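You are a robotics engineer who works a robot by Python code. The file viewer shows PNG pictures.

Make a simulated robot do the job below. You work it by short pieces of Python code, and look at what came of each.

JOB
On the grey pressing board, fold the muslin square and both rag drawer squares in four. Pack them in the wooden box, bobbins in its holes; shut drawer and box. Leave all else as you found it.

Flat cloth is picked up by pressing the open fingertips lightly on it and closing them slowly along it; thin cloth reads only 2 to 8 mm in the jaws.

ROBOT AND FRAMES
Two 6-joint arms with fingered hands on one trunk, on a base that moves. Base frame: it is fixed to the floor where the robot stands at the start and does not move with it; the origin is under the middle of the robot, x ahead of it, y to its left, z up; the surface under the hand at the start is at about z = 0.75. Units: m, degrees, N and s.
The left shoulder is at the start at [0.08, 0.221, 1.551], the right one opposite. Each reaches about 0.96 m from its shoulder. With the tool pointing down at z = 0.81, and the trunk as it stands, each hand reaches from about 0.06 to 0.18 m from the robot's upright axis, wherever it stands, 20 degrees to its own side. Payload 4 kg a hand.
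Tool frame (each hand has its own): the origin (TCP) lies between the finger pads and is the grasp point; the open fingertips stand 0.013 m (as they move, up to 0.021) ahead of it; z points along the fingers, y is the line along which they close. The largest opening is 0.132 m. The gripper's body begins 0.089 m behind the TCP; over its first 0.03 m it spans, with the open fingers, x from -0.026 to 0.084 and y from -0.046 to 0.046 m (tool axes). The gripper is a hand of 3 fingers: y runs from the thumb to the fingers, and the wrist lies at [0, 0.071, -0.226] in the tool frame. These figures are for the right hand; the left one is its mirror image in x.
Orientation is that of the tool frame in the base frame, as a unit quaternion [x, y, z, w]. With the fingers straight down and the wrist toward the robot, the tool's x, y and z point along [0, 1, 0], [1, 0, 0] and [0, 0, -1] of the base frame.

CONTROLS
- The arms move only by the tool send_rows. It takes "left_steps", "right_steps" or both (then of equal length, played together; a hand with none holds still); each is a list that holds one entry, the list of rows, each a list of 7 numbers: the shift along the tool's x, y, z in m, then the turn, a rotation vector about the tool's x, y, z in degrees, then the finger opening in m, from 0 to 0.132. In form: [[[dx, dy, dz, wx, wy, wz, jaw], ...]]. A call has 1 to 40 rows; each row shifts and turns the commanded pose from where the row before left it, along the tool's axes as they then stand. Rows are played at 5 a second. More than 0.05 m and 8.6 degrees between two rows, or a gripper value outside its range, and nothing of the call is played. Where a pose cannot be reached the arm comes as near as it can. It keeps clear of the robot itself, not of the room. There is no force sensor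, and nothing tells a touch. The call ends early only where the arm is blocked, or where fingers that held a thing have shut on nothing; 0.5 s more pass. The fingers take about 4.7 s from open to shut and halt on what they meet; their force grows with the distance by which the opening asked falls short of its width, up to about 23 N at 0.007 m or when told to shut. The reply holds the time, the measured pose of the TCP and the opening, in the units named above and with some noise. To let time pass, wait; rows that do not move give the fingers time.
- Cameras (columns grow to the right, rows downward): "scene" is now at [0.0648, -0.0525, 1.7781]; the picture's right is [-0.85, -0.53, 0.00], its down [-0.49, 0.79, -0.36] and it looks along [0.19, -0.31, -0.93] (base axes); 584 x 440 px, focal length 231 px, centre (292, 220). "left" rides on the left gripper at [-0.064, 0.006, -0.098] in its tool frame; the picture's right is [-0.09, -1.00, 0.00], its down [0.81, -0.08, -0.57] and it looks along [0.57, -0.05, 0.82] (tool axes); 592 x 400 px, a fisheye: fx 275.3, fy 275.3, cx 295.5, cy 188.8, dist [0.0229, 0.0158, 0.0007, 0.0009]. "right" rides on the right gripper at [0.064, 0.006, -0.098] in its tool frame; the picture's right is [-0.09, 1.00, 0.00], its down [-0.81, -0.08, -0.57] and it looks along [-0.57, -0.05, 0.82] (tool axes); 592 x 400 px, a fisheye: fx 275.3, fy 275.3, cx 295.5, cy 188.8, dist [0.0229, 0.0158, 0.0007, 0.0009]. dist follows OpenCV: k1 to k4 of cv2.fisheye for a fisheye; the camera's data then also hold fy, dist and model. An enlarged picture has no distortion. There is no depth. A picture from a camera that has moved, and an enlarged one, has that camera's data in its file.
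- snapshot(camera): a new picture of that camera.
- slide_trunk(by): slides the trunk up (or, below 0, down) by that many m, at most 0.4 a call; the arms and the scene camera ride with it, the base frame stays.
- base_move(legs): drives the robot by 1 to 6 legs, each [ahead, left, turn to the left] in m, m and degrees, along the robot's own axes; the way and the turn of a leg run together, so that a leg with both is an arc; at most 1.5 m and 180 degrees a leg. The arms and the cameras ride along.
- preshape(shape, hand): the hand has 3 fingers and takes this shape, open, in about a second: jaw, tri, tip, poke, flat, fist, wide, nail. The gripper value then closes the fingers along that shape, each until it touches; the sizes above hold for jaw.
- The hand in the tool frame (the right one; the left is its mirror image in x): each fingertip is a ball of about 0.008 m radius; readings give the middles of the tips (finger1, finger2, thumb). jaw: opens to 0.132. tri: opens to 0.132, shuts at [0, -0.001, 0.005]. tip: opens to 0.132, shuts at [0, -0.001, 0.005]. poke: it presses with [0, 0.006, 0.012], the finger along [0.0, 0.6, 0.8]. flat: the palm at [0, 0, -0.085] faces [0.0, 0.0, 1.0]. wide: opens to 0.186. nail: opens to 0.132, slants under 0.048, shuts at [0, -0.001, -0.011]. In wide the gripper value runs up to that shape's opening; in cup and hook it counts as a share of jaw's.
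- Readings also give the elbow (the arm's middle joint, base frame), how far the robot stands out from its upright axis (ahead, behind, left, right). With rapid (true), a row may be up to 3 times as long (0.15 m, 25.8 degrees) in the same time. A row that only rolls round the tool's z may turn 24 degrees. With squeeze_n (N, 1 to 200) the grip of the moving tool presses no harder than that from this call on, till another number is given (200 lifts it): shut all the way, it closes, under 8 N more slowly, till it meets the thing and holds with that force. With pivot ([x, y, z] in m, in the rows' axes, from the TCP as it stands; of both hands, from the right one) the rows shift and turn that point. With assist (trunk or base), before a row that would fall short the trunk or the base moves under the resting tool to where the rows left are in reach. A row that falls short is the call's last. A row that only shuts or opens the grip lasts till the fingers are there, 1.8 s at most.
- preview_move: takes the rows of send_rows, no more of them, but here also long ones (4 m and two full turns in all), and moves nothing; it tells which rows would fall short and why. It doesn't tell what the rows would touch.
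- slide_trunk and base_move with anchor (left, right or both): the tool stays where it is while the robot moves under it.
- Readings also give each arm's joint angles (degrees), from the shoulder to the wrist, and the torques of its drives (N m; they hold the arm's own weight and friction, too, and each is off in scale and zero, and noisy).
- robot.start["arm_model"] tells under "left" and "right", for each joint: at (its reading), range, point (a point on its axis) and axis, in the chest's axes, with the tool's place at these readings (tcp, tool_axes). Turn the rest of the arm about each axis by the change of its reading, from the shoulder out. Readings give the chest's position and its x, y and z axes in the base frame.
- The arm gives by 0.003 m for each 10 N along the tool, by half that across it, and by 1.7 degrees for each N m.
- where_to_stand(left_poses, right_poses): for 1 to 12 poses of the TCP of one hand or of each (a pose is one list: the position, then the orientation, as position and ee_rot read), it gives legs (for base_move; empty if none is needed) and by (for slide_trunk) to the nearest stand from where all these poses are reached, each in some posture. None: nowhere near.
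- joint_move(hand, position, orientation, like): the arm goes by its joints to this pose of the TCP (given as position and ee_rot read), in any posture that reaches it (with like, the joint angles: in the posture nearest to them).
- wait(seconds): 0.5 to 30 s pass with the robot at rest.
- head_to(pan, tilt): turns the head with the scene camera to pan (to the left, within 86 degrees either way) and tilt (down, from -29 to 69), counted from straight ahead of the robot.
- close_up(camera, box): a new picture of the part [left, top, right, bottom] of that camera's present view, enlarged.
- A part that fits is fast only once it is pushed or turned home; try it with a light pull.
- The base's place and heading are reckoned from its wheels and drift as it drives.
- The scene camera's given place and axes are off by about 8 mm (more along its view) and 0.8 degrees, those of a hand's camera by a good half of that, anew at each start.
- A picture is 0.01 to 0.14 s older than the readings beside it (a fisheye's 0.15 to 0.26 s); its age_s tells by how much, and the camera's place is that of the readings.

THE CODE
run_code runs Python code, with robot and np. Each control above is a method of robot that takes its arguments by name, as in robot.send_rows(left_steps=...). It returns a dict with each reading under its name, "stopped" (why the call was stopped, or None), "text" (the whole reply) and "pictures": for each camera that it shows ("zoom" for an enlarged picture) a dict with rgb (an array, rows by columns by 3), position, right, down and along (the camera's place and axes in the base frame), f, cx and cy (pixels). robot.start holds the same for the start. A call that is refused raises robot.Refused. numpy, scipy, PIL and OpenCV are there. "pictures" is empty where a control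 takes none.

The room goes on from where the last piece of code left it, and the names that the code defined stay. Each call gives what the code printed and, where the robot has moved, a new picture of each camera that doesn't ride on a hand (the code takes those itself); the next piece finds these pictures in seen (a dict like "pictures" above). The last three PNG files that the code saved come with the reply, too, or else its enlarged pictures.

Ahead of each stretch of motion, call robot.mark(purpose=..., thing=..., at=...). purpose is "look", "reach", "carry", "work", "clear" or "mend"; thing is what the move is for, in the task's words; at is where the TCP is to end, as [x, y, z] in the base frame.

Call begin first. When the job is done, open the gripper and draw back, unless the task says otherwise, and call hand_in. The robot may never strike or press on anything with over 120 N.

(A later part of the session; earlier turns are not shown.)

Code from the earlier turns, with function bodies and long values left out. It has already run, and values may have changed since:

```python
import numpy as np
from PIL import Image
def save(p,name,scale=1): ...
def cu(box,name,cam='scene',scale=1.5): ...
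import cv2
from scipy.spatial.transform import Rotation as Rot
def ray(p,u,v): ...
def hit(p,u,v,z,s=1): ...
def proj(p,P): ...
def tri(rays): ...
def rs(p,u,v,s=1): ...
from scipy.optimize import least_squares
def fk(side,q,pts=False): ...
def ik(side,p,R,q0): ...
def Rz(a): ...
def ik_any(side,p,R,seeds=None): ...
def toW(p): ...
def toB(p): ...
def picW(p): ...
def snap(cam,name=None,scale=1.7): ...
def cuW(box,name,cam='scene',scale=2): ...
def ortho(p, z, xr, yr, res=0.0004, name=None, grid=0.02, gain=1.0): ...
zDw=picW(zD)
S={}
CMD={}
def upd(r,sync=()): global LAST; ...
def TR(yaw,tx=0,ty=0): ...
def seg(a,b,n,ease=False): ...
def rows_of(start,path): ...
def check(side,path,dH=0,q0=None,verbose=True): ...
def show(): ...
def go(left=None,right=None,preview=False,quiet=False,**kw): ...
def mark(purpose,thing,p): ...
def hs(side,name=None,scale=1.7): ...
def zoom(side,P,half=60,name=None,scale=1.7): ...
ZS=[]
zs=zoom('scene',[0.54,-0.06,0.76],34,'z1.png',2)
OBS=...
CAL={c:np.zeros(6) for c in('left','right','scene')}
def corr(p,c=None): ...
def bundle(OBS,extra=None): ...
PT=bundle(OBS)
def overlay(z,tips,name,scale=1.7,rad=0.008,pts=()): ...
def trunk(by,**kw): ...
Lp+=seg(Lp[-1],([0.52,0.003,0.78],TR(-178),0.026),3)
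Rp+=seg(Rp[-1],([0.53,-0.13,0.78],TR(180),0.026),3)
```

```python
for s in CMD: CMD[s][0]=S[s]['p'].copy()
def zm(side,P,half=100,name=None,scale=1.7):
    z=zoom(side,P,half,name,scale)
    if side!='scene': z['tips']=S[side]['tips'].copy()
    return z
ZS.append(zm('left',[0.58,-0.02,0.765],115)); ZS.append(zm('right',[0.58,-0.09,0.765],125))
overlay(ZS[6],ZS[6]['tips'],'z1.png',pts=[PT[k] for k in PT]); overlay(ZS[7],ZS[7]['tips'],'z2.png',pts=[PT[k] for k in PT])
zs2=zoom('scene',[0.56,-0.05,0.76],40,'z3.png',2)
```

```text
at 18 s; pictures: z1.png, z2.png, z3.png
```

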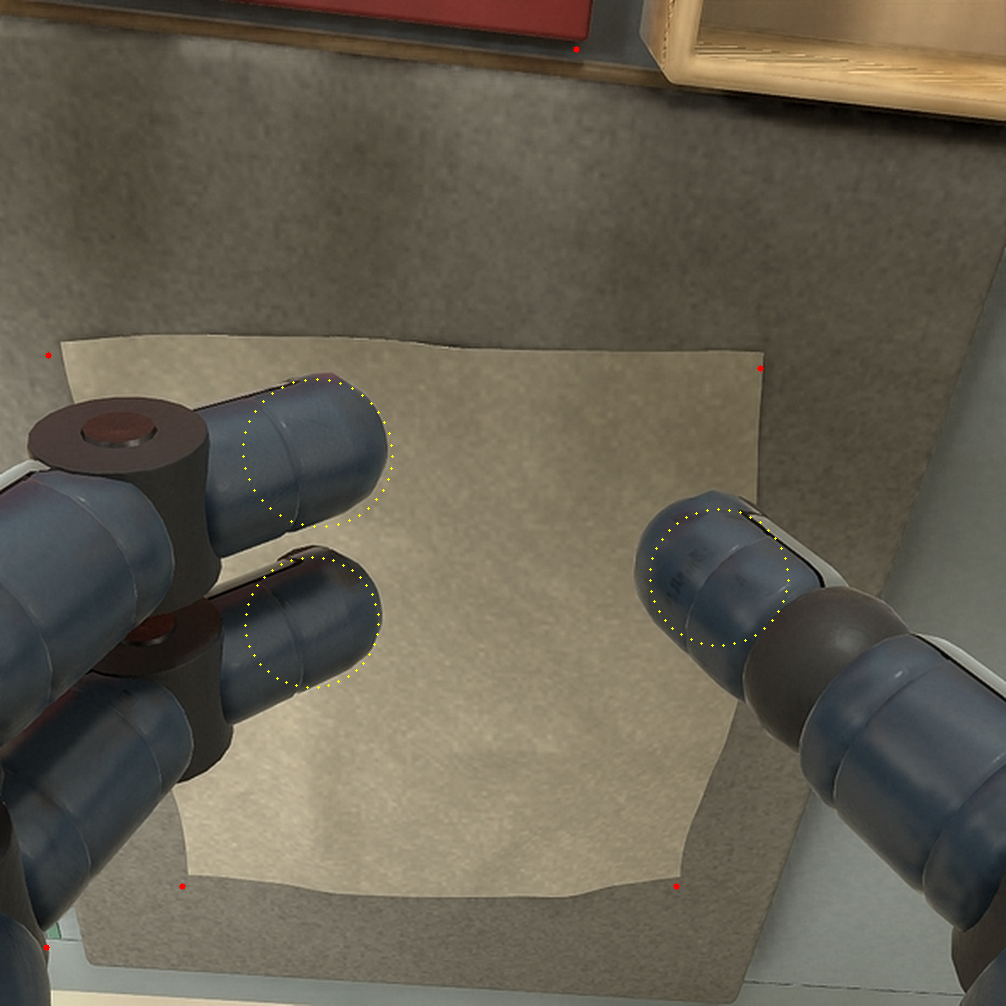

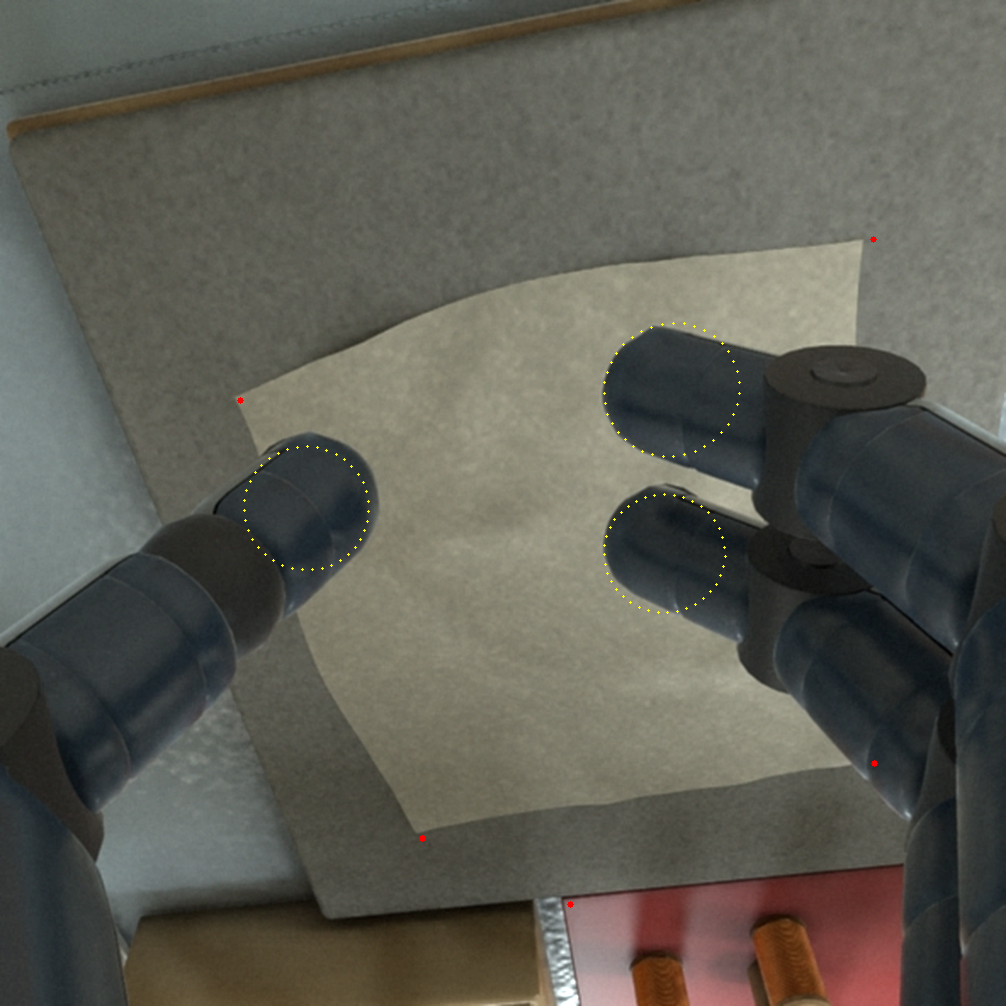

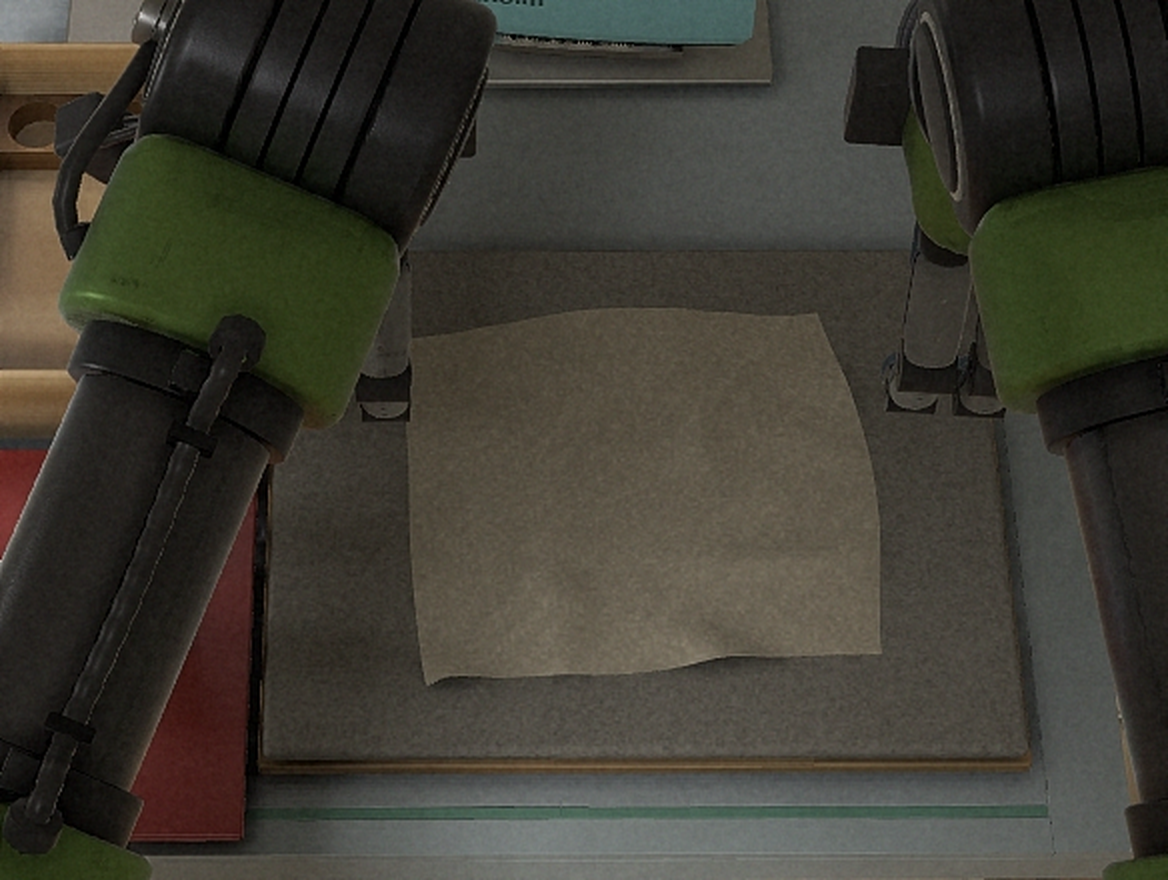

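```python
zs2['cam']='scene'
OBS+= [(ZS[6],1.7,dict(mFL=(61,342),mBL=(764,352),mFR=(188,875),mBR=(681,877),lidBR=(588,39))),
       (ZS[7],1.7,dict(mBR=(237,397),mFR=(862,240),mBL=(418,831),lidBR=(563,898))),
       (zs2,2,dict(mBR=(818,313),mFR=(881,653),mFL=(427,685),gR=(1047,812),lidFR=(243,839)))]
TIPOBS=[(ZS[6],[(312,449),(314,616),(712,567)]),(ZS[7],[(672,391),(665,550),(309,503)])]
def extra(C,X):
    res=[]
    for z,uvs in TIPOBS:
        q=corr(z,C[z['cam']])
        for t,uv in zip(z['tips'],uvs):
            o,d=rs(q,*uv,1.7); res+=list(np.cross(z['tcp']+z['R']@t-o,d)/0.0008)
    return res
PT=bundle(OBS,extra)
print(LAST['robot x, y, heading'],LAST['chest axes'])
```

```text
left [ 2.  -2.  -1.6] [-0.18  0.02  0.06]
right [-4.7  1.4 -4.3] [ 0.48 -0.72 -0.11]
scene [-5.5 -3.6 27.2] [1.21 0.23 0.59]
mBR [ 0.6427 -0.1366  0.7636] [0.6 0.6 1.1]
mFR [ 0.4967 -0.1489  0.7642] [0.5 0.4 1.1]
mBL [0.6308 0.0269 0.7664] [0.6 0.6 1.2]
gR [ 0.4411 -0.2063  0.7485] [0.6 0.5 1.5]
lidFR [0.4312 0.0811 0.7583] [0.5 0.7 1.3]
boxBRt [0.7521 0.0796 0.7955] [1.5 1.3 1.8]
led [ 0.1577 -0.139   0.2652] [ 3.4  1.6 10.3]
mFL [0.486  0.0161 0.7661] [0.5 0.5 1.3]
lidBR [0.5873 0.0805 0.7593] [0.5 0.5 1.1]
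lidBL [0.5882 0.1978 0.7593] [1.  1.4 1.8]
bobA [0.5552 0.1283 0.7928] [0.8 1.  1.4]
bobB [0.5094 0.1123 0.7927] [0.7 0.8 1.4]
bobC [0.498  0.1835 0.7931] [0.8 1.4 1.6]
boxFLt [0.6    0.1967 0.7963] [1.2 1.4 1.6]
wb [0.6218 0.249  0.7507] [1.9 2.  2.7]
mb [0.687  0.2736 0.7503] [1.4 1.8 1.8]
boxBLt [0.7534 0.1956 0.7956] [1.5 1.8 2. ]
[(0, 'led', 1.1), (1, 'mFR', 1.7), (3, 'mFR', 1.1), (3, 'gR', 1.0), (3, 'lidBR', 1.7), (3, 'led', 1.0), (3, 'boxFLt', 1.7), (4, 'mFL', 1.6), (4, 'mBL', 1.2), (4, 'lidBR', 1.2), (5, 'led', 1.6), (5, 'lidBR', 1.0), (5, 'boxFLt', 1.1), (7, 'boxBRt', 1.5), (7, 'boxFLt', 1.1), (7, 'bobC', 1.5), (7, 'lidBR', 1.0), (8, 'mFL', 1.8), (8, 'mBL', 1.4), (8, 'mFR', 1.1), (9, 'mBL', 1.2), (9, 'lidBR', 1.4)]
[-0.0255, -0.3229, -9.2] [[0.9872, -0.1595, -0.0027], [0.1595, 0.9872, 0.0003], [0.0026, -0.0007, 1.0]]
at 18 s; pictures: none, as the robot has not moved
```

```python
mark('reach','muslin square',[0.617,-0.127,0.778])
Lp=seg(CMD['left'],([0.608,0.008,0.797],TR(-176),0.026),5,True); Rp=seg(CMD['right'],([0.617,-0.127,0.797],TR(181),0.026),5,True)
Lp+=seg(Lp[-1],([0.608,0.008,0.7795],TR(-176),0.026),3); Rp+=seg(Rp[-1],([0.617,-0.127,0.7795],TR(181),0.026),3)
go(Lp,Rp)
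print(S['left']['tau'],S['right']['tau'])
a=zm('left',[0.60,0.0,0.765],80,'z1.png'); b=zm('right',[0.61,-0.12,0.765],80,'z2.png')
```

```text
t 20.0
left p [0.6081 0.0083 0.7812] d(mm) [0.1 0.3 1.7] rot [ 0.2 -0.1  0.1] g 0.0277 tips [[-0.0119, 0.0205, 0.0049], [0.0121, 0.0222, 0.0055], [0.0005, -0.0217, 0.0033]]
right p [ 0.6173 -0.1264  0.7808] d(mm) [0.3 0.6 1.3] rot [ 0.  -0.2  0. ] g 0.0277 tips [[0.0119, 0.0205, 0.0055], [-0.0119, 0.0206, 0.0044], [-0.0003, -0.0232, 0.0037]]
[ 0.67 15.6  -0.22  4.03 -0.33  0.41 -0.07] [ 0.43 11.95  0.07  6.27 -0.02  0.26 -0.03]
at 20 s; pictures: scene, z1.png, z2.png
```

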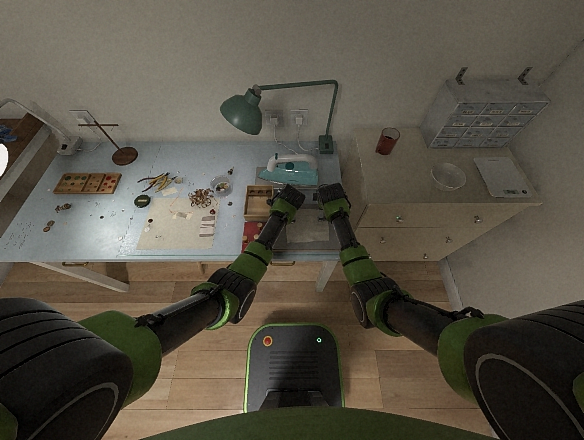

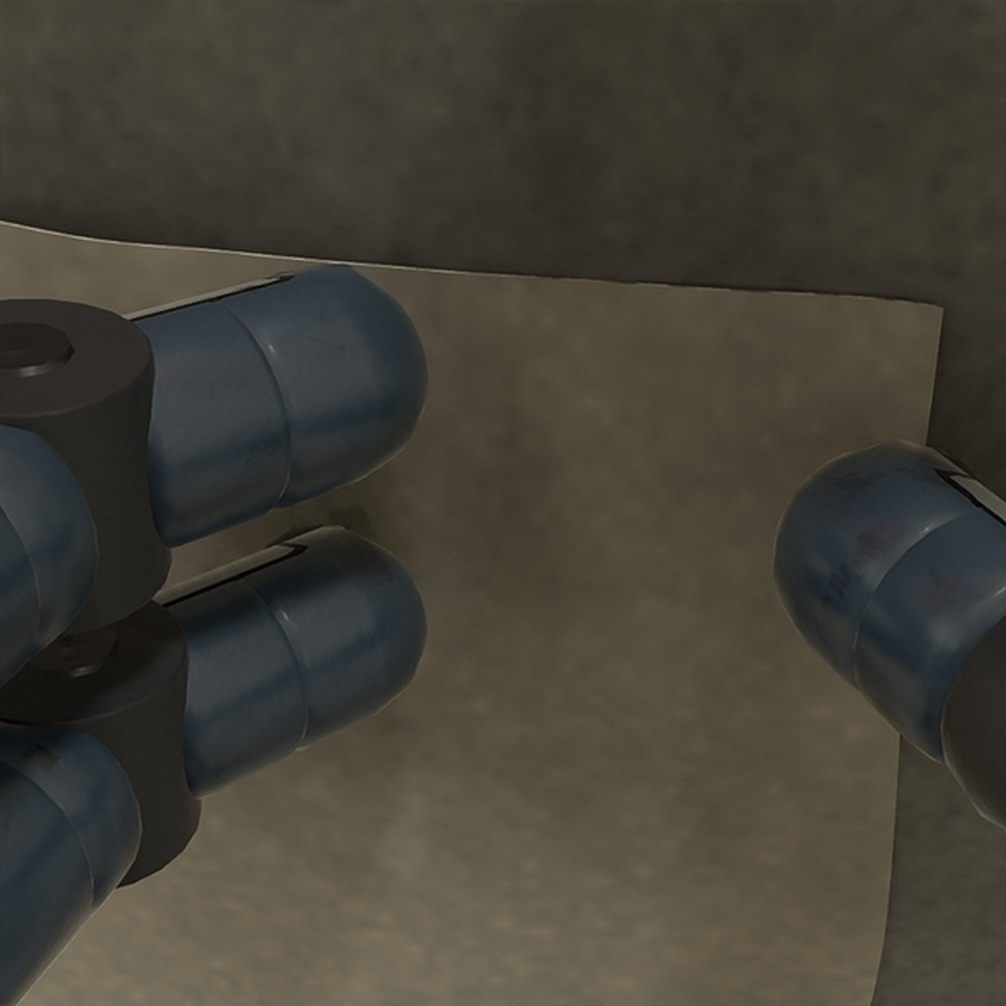

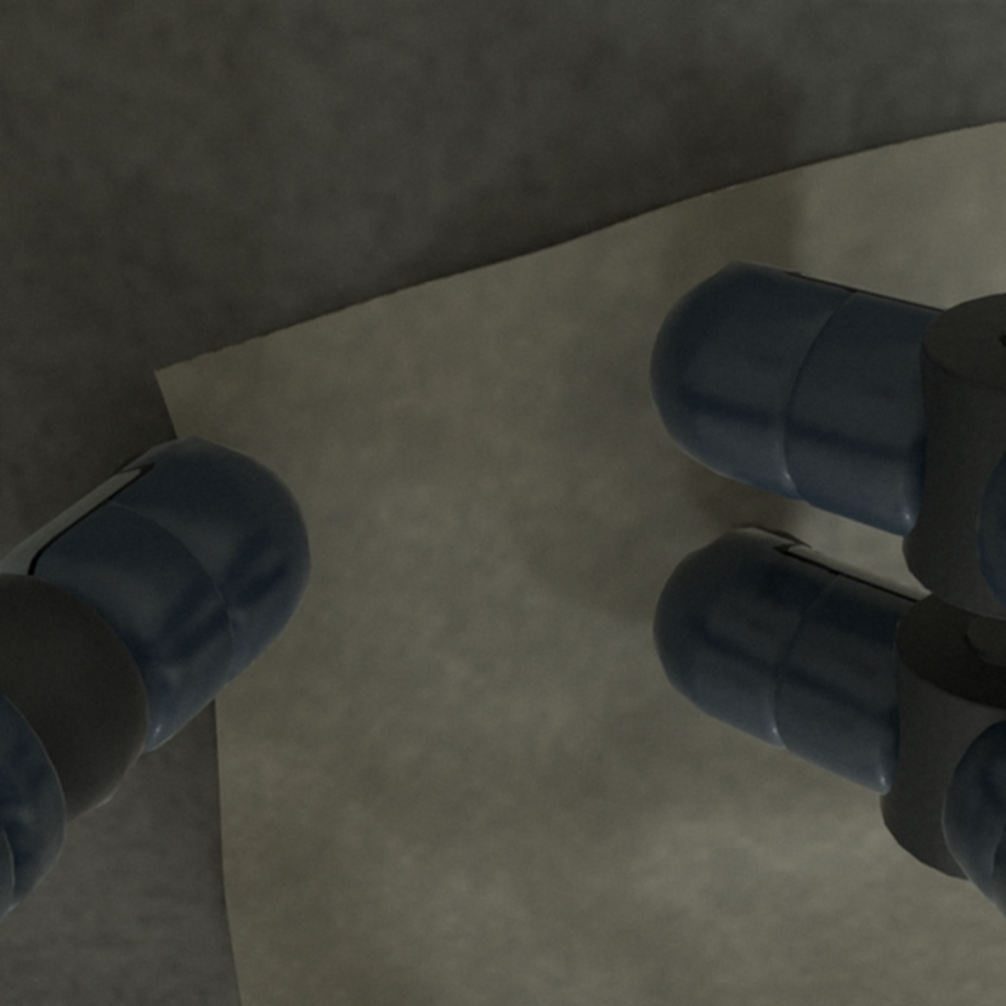

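```python
def rel(side,d,n=1,g=None,R=None,ease=False):
    c=CMD[side]; return seg(c,(c[0]+np.array(d,float),c[1] if R is None else R,c[2] if g is None else g),n,ease)
def hold(path,n): return path+[path[-1]]*n
go(hold(rel('left',[0,0,-0.003],1),1),hold(rel('right',[0,0,-0.003],1),1))
print(S['left']['tau'],S['right']['tau'])
```

```text
t 21.0
left p [0.6084 0.0083 0.7806] d(mm) [0.4 0.3 4.1] rot [-0.1 -0.3  0. ] g 0.0283 tips [[-0.0112, 0.0217, 0.0039], [0.0121, 0.0222, 0.0055], [0.0005, -0.0217, 0.0033]]
right p [ 0.6181 -0.1264  0.7811] d(mm) [1.1 0.6 4.6] rot [ 0.  -0.2  0. ] g 0.0249 tips [[0.0119, 0.0205, 0.0055], [-0.0114, 0.0226, 0.0052], [0.0003, -0.0214, 0.0042]]
[ 0.52 13.17 -0.2   2.22 -0.26  0.42 -0.04] [ 0.21  9.11  0.05  3.98  0.22  0.03 -0.03]
at 21 s; pictures: scene
```

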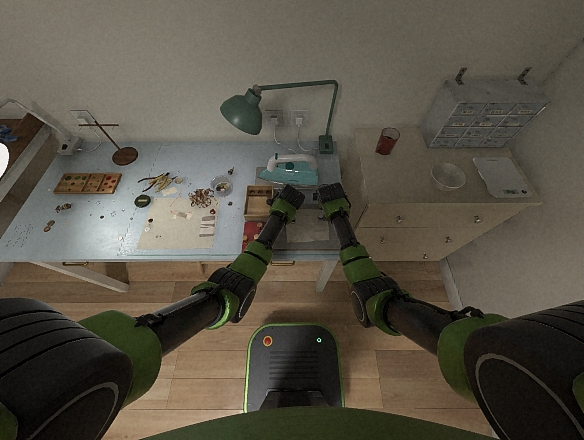

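```python
mark('work','muslin square',[0.617,-0.127,0.778])
go(hold(rel('left',[0,0,0.0015],7,g=0.0),2),hold(rel('right',[0,0,0.0015],7,g=0.0),2))
print(S['left']['tau'],S['right']['tau'])
a=zm('left',[0.59,0.0,0.765],110,'z1.png'); b=zm('right',[0.60,-0.12,0.765],110,'z2.png')
```

```text
t 23.6
left p [0.6078 0.0081 0.7783] d(mm) [-0.2  0.1  0.3] rot [ 0.1 -0.1  0.1] g 0.0062 tips [[-0.0121, 0.0049, 0.0028], [0.0125, 0.0046, 0.002], [-0.0003, -0.0057, -0.0005]]
right p [ 0.6168 -0.1265  0.7781] d(mm) [-0.2  0.5  0.1] rot [-0.   0.2  0. ] g 0.007 tips [[0.0127, 0.0072, 0.0023], [-0.0118, 0.0062, 0.0029], [-0.0012, -0.0039, -0.0004]]
[ 0.51 15.71  0.    4.29 -0.34  0.41 -0.07] [ 0.69 11.96  0.05  7.57 -0.13  0.43 -0.12]
at 24 s; pictures: scene, z1.png, z2.png
```

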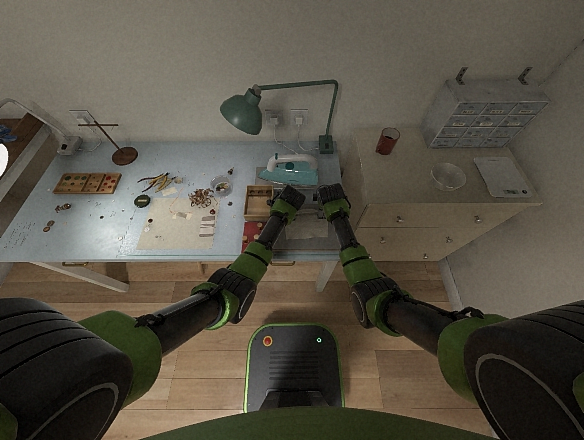

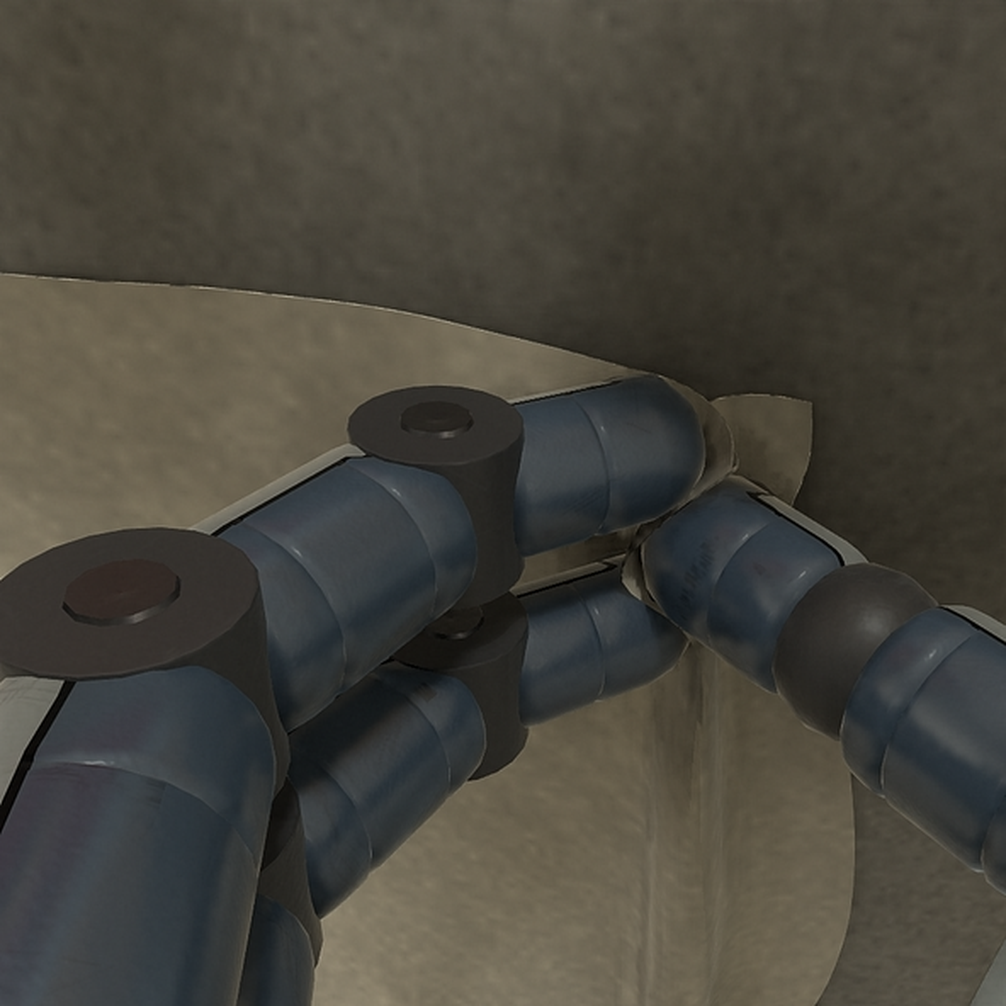

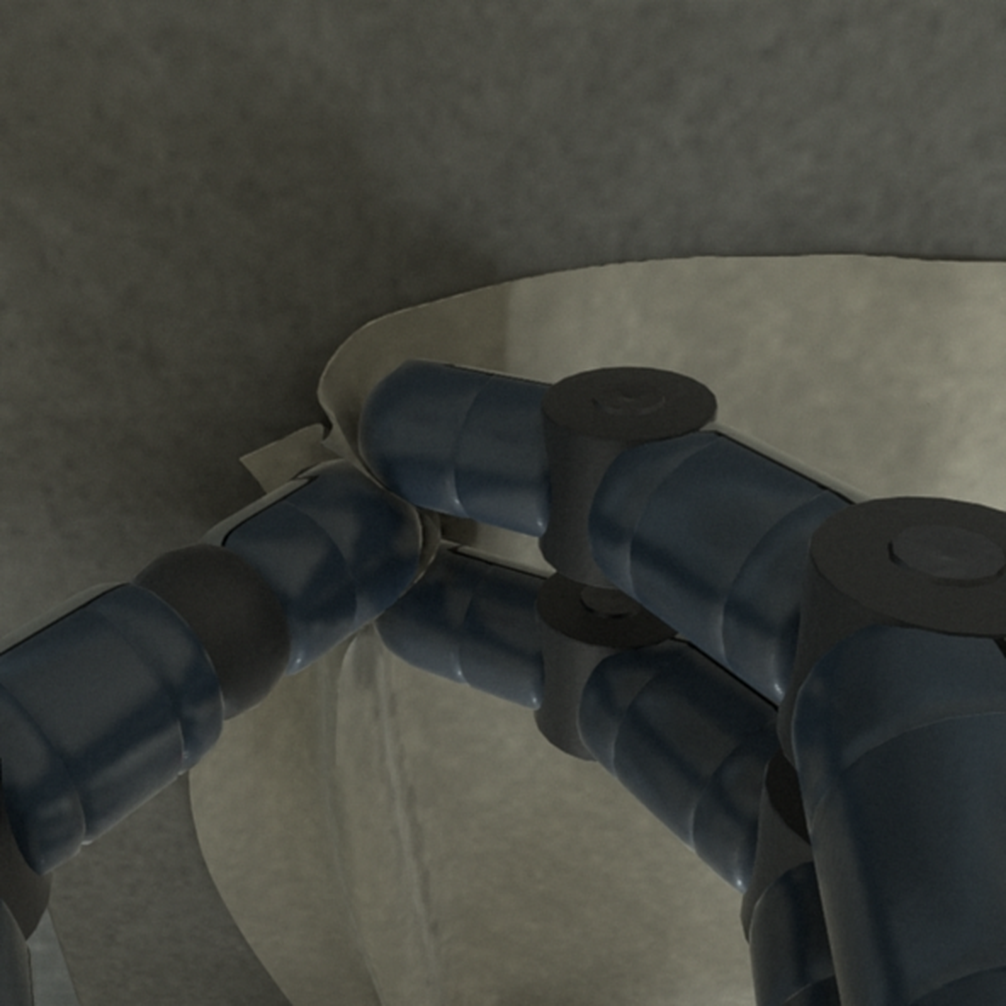

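```python
def spline(side,pts,n,g=None,Rs=None,start=None):
    from scipy.interpolate import CubicSpline
    c=start or CMD[side]; P=np.array([c[0]]+[np.array(p,float) for p in pts]); d=np.r_[0,np.cumsum(np.linalg.norm(np.diff(P,axis=0),axis=1))]; d/=d[-1]
    cs=CubicSpline(d,P,bc_type='natural'); R1=c[1] if Rs is None else Rs; g1=c[2] if g is None else g
    rv=Rot.from_matrix(R1@c[1].T).as_rotvec()
    return [(cs(t),Rot.from_rotvec(rv*t).as_matrix()@c[1],c[2]+(g1-c[2])*t) for t in np.arange(1,n+1)/n]
fd=np.array([-0.997,-0.078,0]); up=np.array([0,0,1.])
P0={s:CMD[s][0].copy() for s in CMD}
mark('work','muslin square',P0['right']+fd*0.08)
go(*[spline(s,[P0[s]+fd*0.006+up*0.018,P0[s]+fd*0.022+up*0.034,P0[s]+fd*0.045+up*0.040],8) for s in('left','right')])
a=zm('left',[0.56,-0.02,0.775],130,'z1.png'); b=zm('right',[0.57,-0.10,0.775],130,'z2.png'); c=zoom('scene',[0.56,-0.05,0.76],36,'z3.png',2)
```

```text
t 25.9
left p [0.563  0.0052 0.8175] d(mm) [-0.1  0.7 -0.5] rot [ 0.1 -0.1  0.1] g 0.0056 tips [[-0.0121, 0.0049, 0.0028], [0.0125, 0.0043, 0.003], [-0.0001, -0.005, 0.0005]]
right p [ 0.5726 -0.1301  0.817 ] d(mm) [ 0.4  0.4 -1. ] rot [-0.1  0.1  0. ] g 0.007 tips [[0.0127, 0.0072, 0.0023], [-0.0118, 0.0062, 0.0029], [-0.0012, -0.0039, -0.0004]]
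at 26 s; pictures: scene, z1.png, z2.png, z3.png
```

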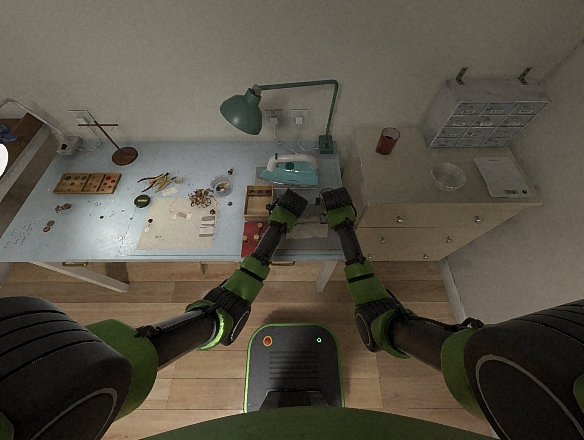

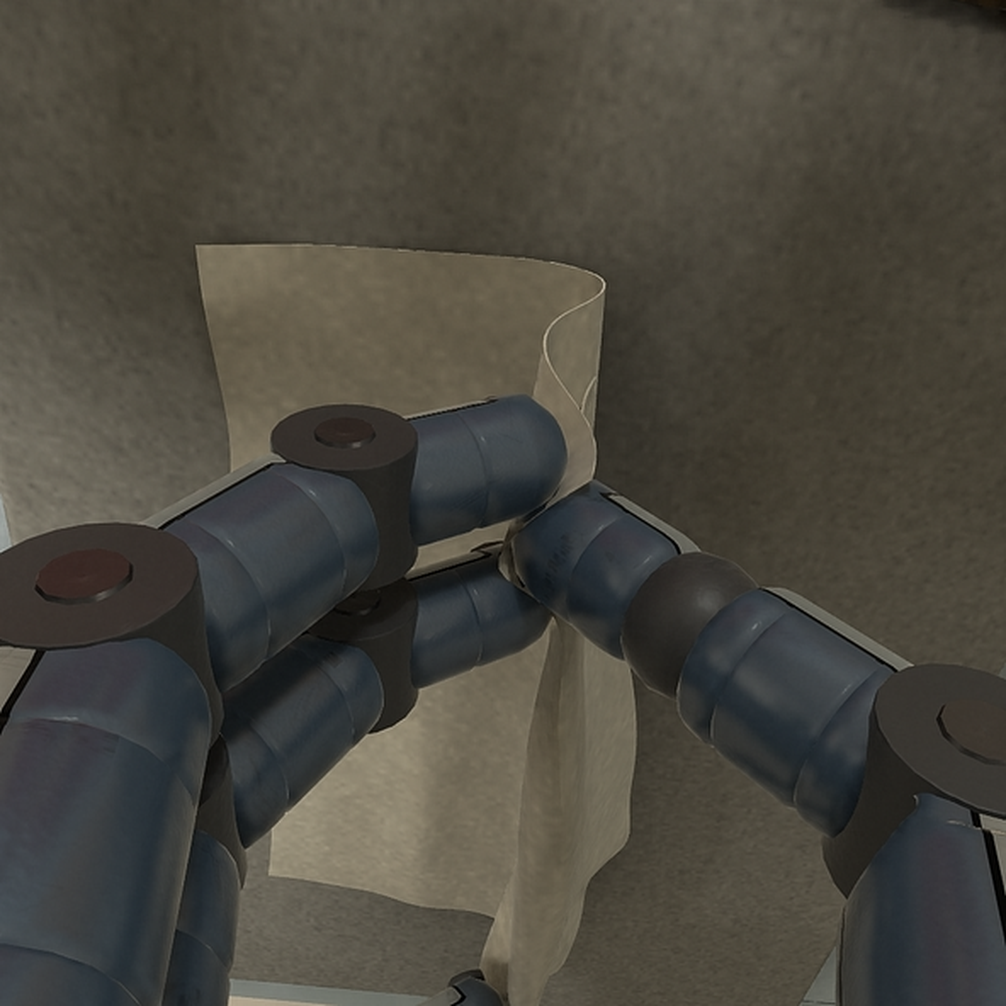

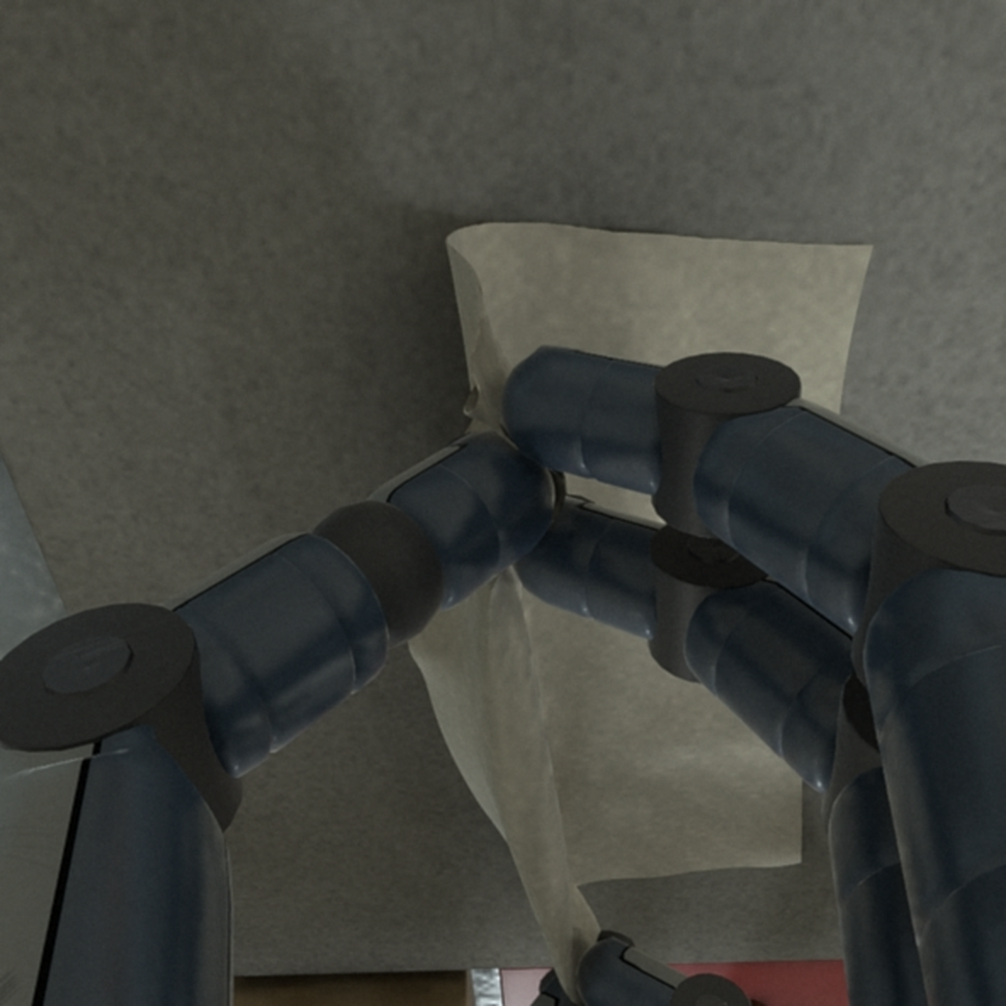

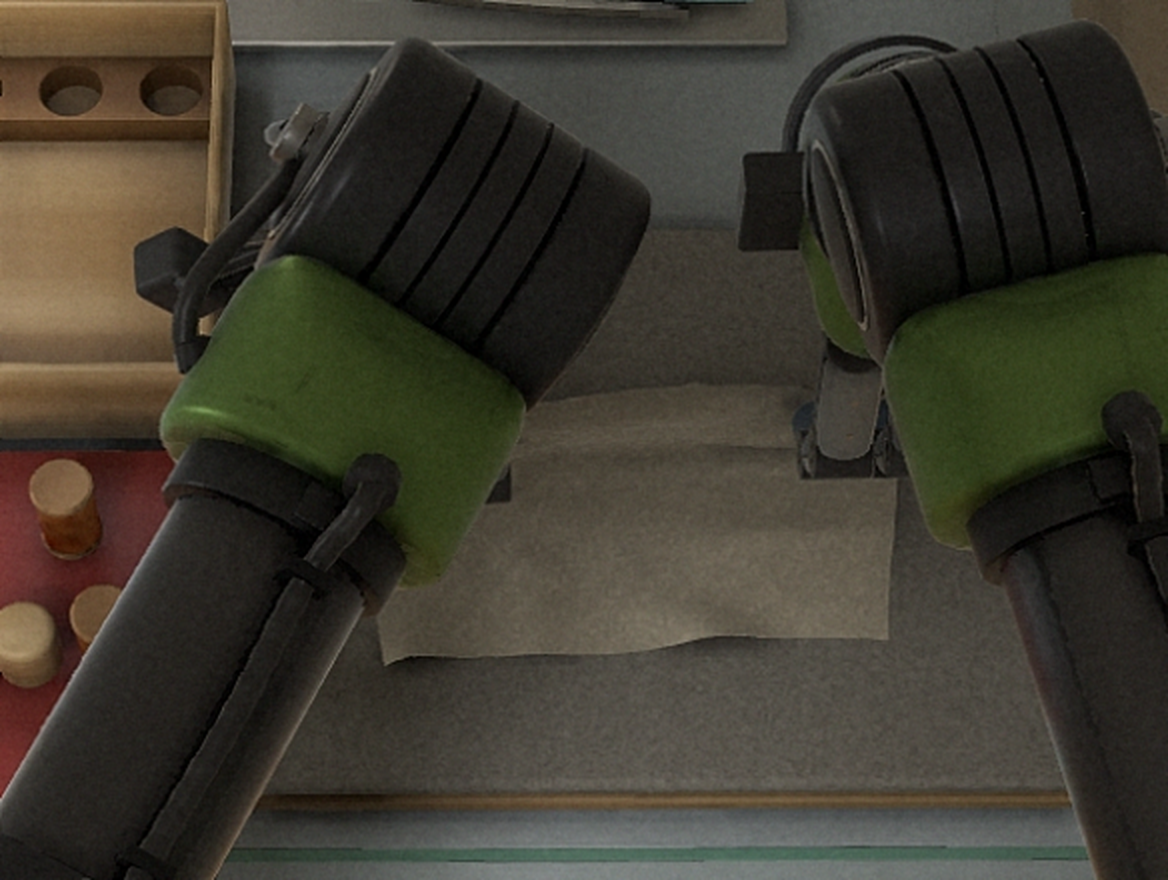

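```python
def H(p,u,v,z=0.766,s=None):
    if s is None: s=2 if p['cam']=='scene' else 1.7
    return hit(corr(p),u,v,z,s)
print('FL',H(a,196,245),H(c,386,664),'FR',H(b,873,245),H(c,888,639),H(a,270,876))
print('fold L',H(a,606,285,0.772),'fold R',H(b,446,238,0.772))
print('flap mid',tri([rs(corr(a),636,740,1.7),rs(corr(c),690,384,2)]))
```

```text
FL [0.5025 0.0212 0.766 ] [0.5032 0.0216 0.766 ] FR [ 0.5115 -0.1434  0.766 ] [ 0.5103 -0.1436  0.766 ] [ 0.511  -0.1454  0.766 ]
fold L [0.5692 0.0275 0.772 ] fold R [ 0.5819 -0.1518  0.772 ]
flap mid (array([ 0.6019, -0.0817,  0.767 ]), [0.0048120139475804884, 0.004812013947580768])
at 26 s; pictures: none, as the robot has not moved
```

```python
EL=np.array([0.5027+0.031,0.0035,0.788]); ER=np.array([0.5105+0.031,-0.1315,0.788])
mark('work','muslin square',ER)
go(spline('left',[EL+[0.012,0,0.018],EL],6),spline('right',[ER+[0.012,0,0.018],ER],6))
a=zm('left',[0.54,-0.02,0.775],130,'z1.png'); b=zm('right',[0.55,-0.10,0.775],130,'z2.png'); c=zoom('scene',[0.56,-0.05,0.76],36,'z3.png',2)
```

```text
t 27.5
left p [0.5338 0.0038 0.787 ] d(mm) [ 0.1  0.3 -1. ] rot [ 0.1 -0.1  0.1] g 0.0056 tips [[-0.0121, 0.0049, 0.0028], [0.0125, 0.0043, 0.003], [-0.0001, -0.005, 0.0005]]
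right p [ 0.5414 -0.131   0.7873] d(mm) [-0.1  0.5 -0.7] rot [-0.1  0.1  0. ] g 0.007 tips [[0.0127, 0.0072, 0.0023], [-0.0118, 0.0062, 0.0029], [-0.0012, -0.0039, -0.0004]]
at 28 s; pictures: scene, z1.png, z2.png, z3.png
```

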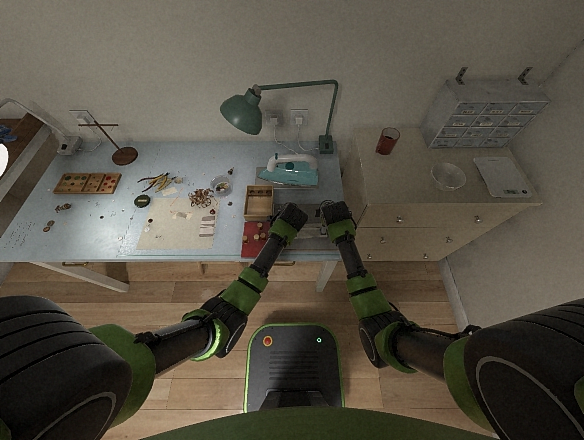

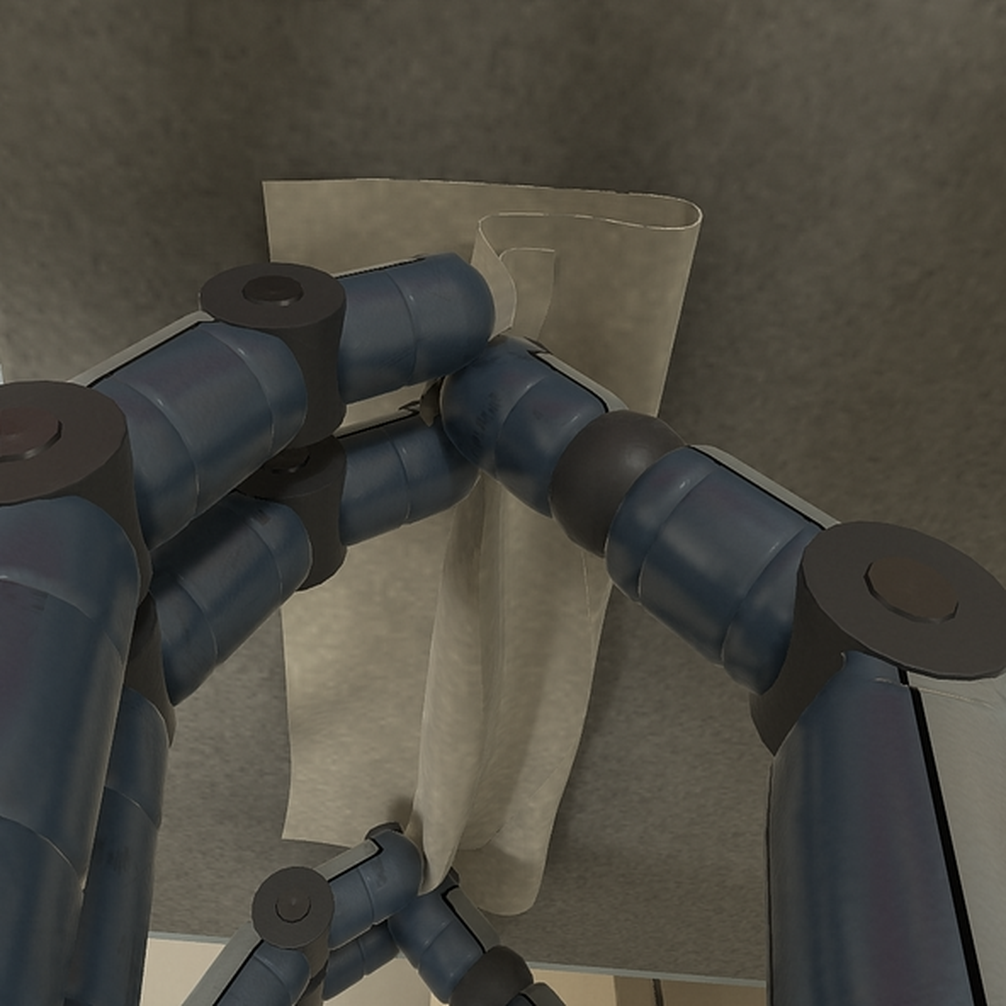

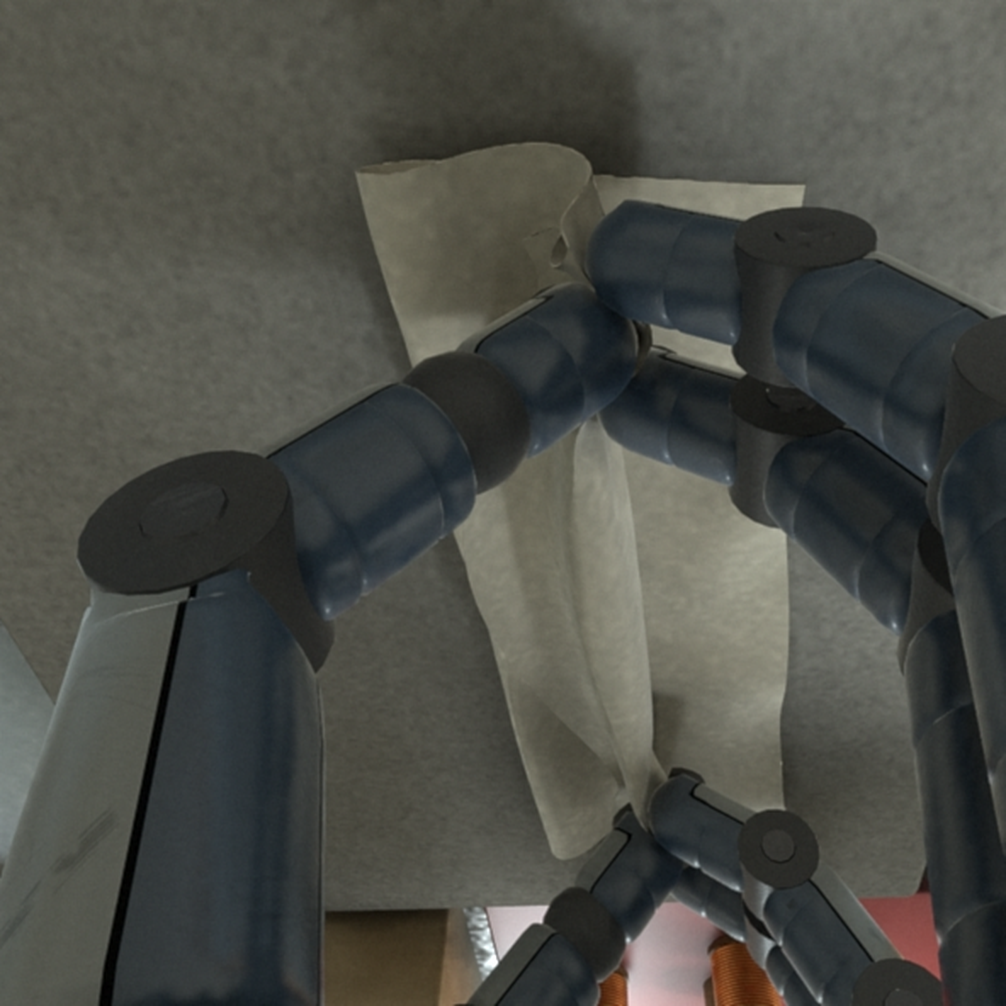

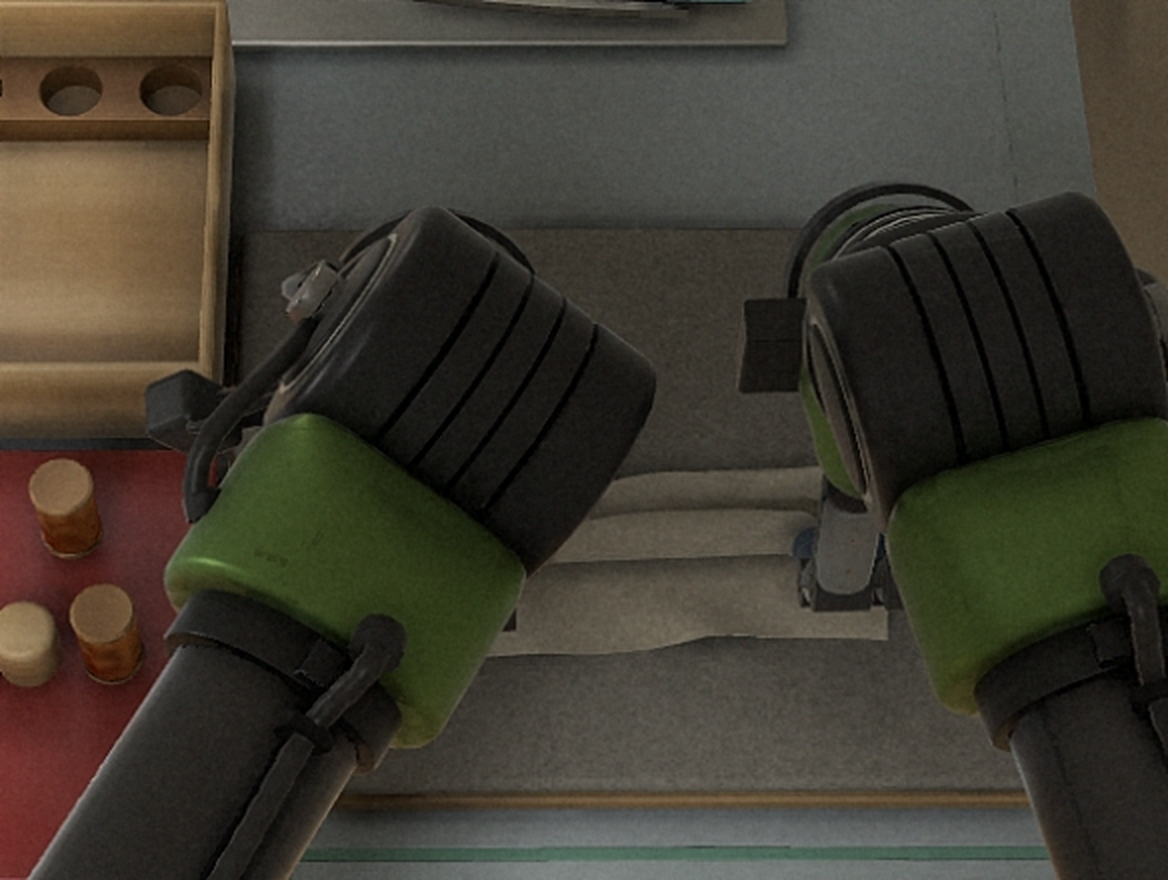

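```python
print('FL',H(a,263,181),'FR',H(b,805,185))
print('fold L',H(a,702,215,0.769),'fold R',H(b,357,172,0.769))
print('tri foldL',tri([rs(corr(a),702,215,1.7),rs(corr(b),553,855,1.7)]),'foldR',tri([rs(corr(a),534,905,1.7),rs(corr(b),357,172,1.7)]))
print('fold mid',H(c,690,472,0.769),'near mid',H(c,690,640))
```

```text
FL [0.5018 0.0224 0.766 ] FR [ 0.5109 -0.1438  0.766 ]
fold L [0.5618 0.0284 0.769 ] fold R [ 0.5748 -0.1519  0.769 ]
tri foldL (array([0.562 , 0.0292, 0.7714]), [0.0008668811570539262, 0.0008668811570541939]) foldR (array([ 0.5739, -0.1527,  0.7712]), [0.0002965034856012897, 0.00029650348560130075])
fold mid [ 0.5716 -0.0813  0.769 ] near mid [ 0.5105 -0.0784  0.766 ]
at 28 s; pictures: none, as the robot has not moved
```

```python
mark('clear','muslin square',CMD['right'][0]+[0,0,0.01])
go(hold(rel('left',[0,0,0.010],6,g=0.05),2),hold(rel('right',[0,0,0.010],6,g=0.05),2))
a=zm('left',[0.54,-0.02,0.775],130,'z1.png'); b=zm('right',[0.55,-0.10,0.775],130,'z2.png'); c=zoom('scene',[0.56,-0.05,0.76],36,'z3.png',2)
```

```text
t 29.3
left p [0.5337 0.0037 0.7978] d(mm) [-0.   0.2 -0.2] rot [ 0.1 -0.1  0. ] g 0.0498 tips [[-0.012, 0.0331, 0.0047], [0.0117, 0.0329, 0.0063], [-0.0006, -0.0341, 0.0043]]
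right p [ 0.5415 -0.1311  0.7975] d(mm) [ 0.   0.4 -0.5] rot [-0.   0.2  0. ] g 0.0501 tips [[0.0124, 0.032, 0.005], [-0.0127, 0.0334, 0.0049], [0.0002, -0.0348, 0.0047]]
at 29 s; pictures: scene, z1.png, z2.png, z3.png
```

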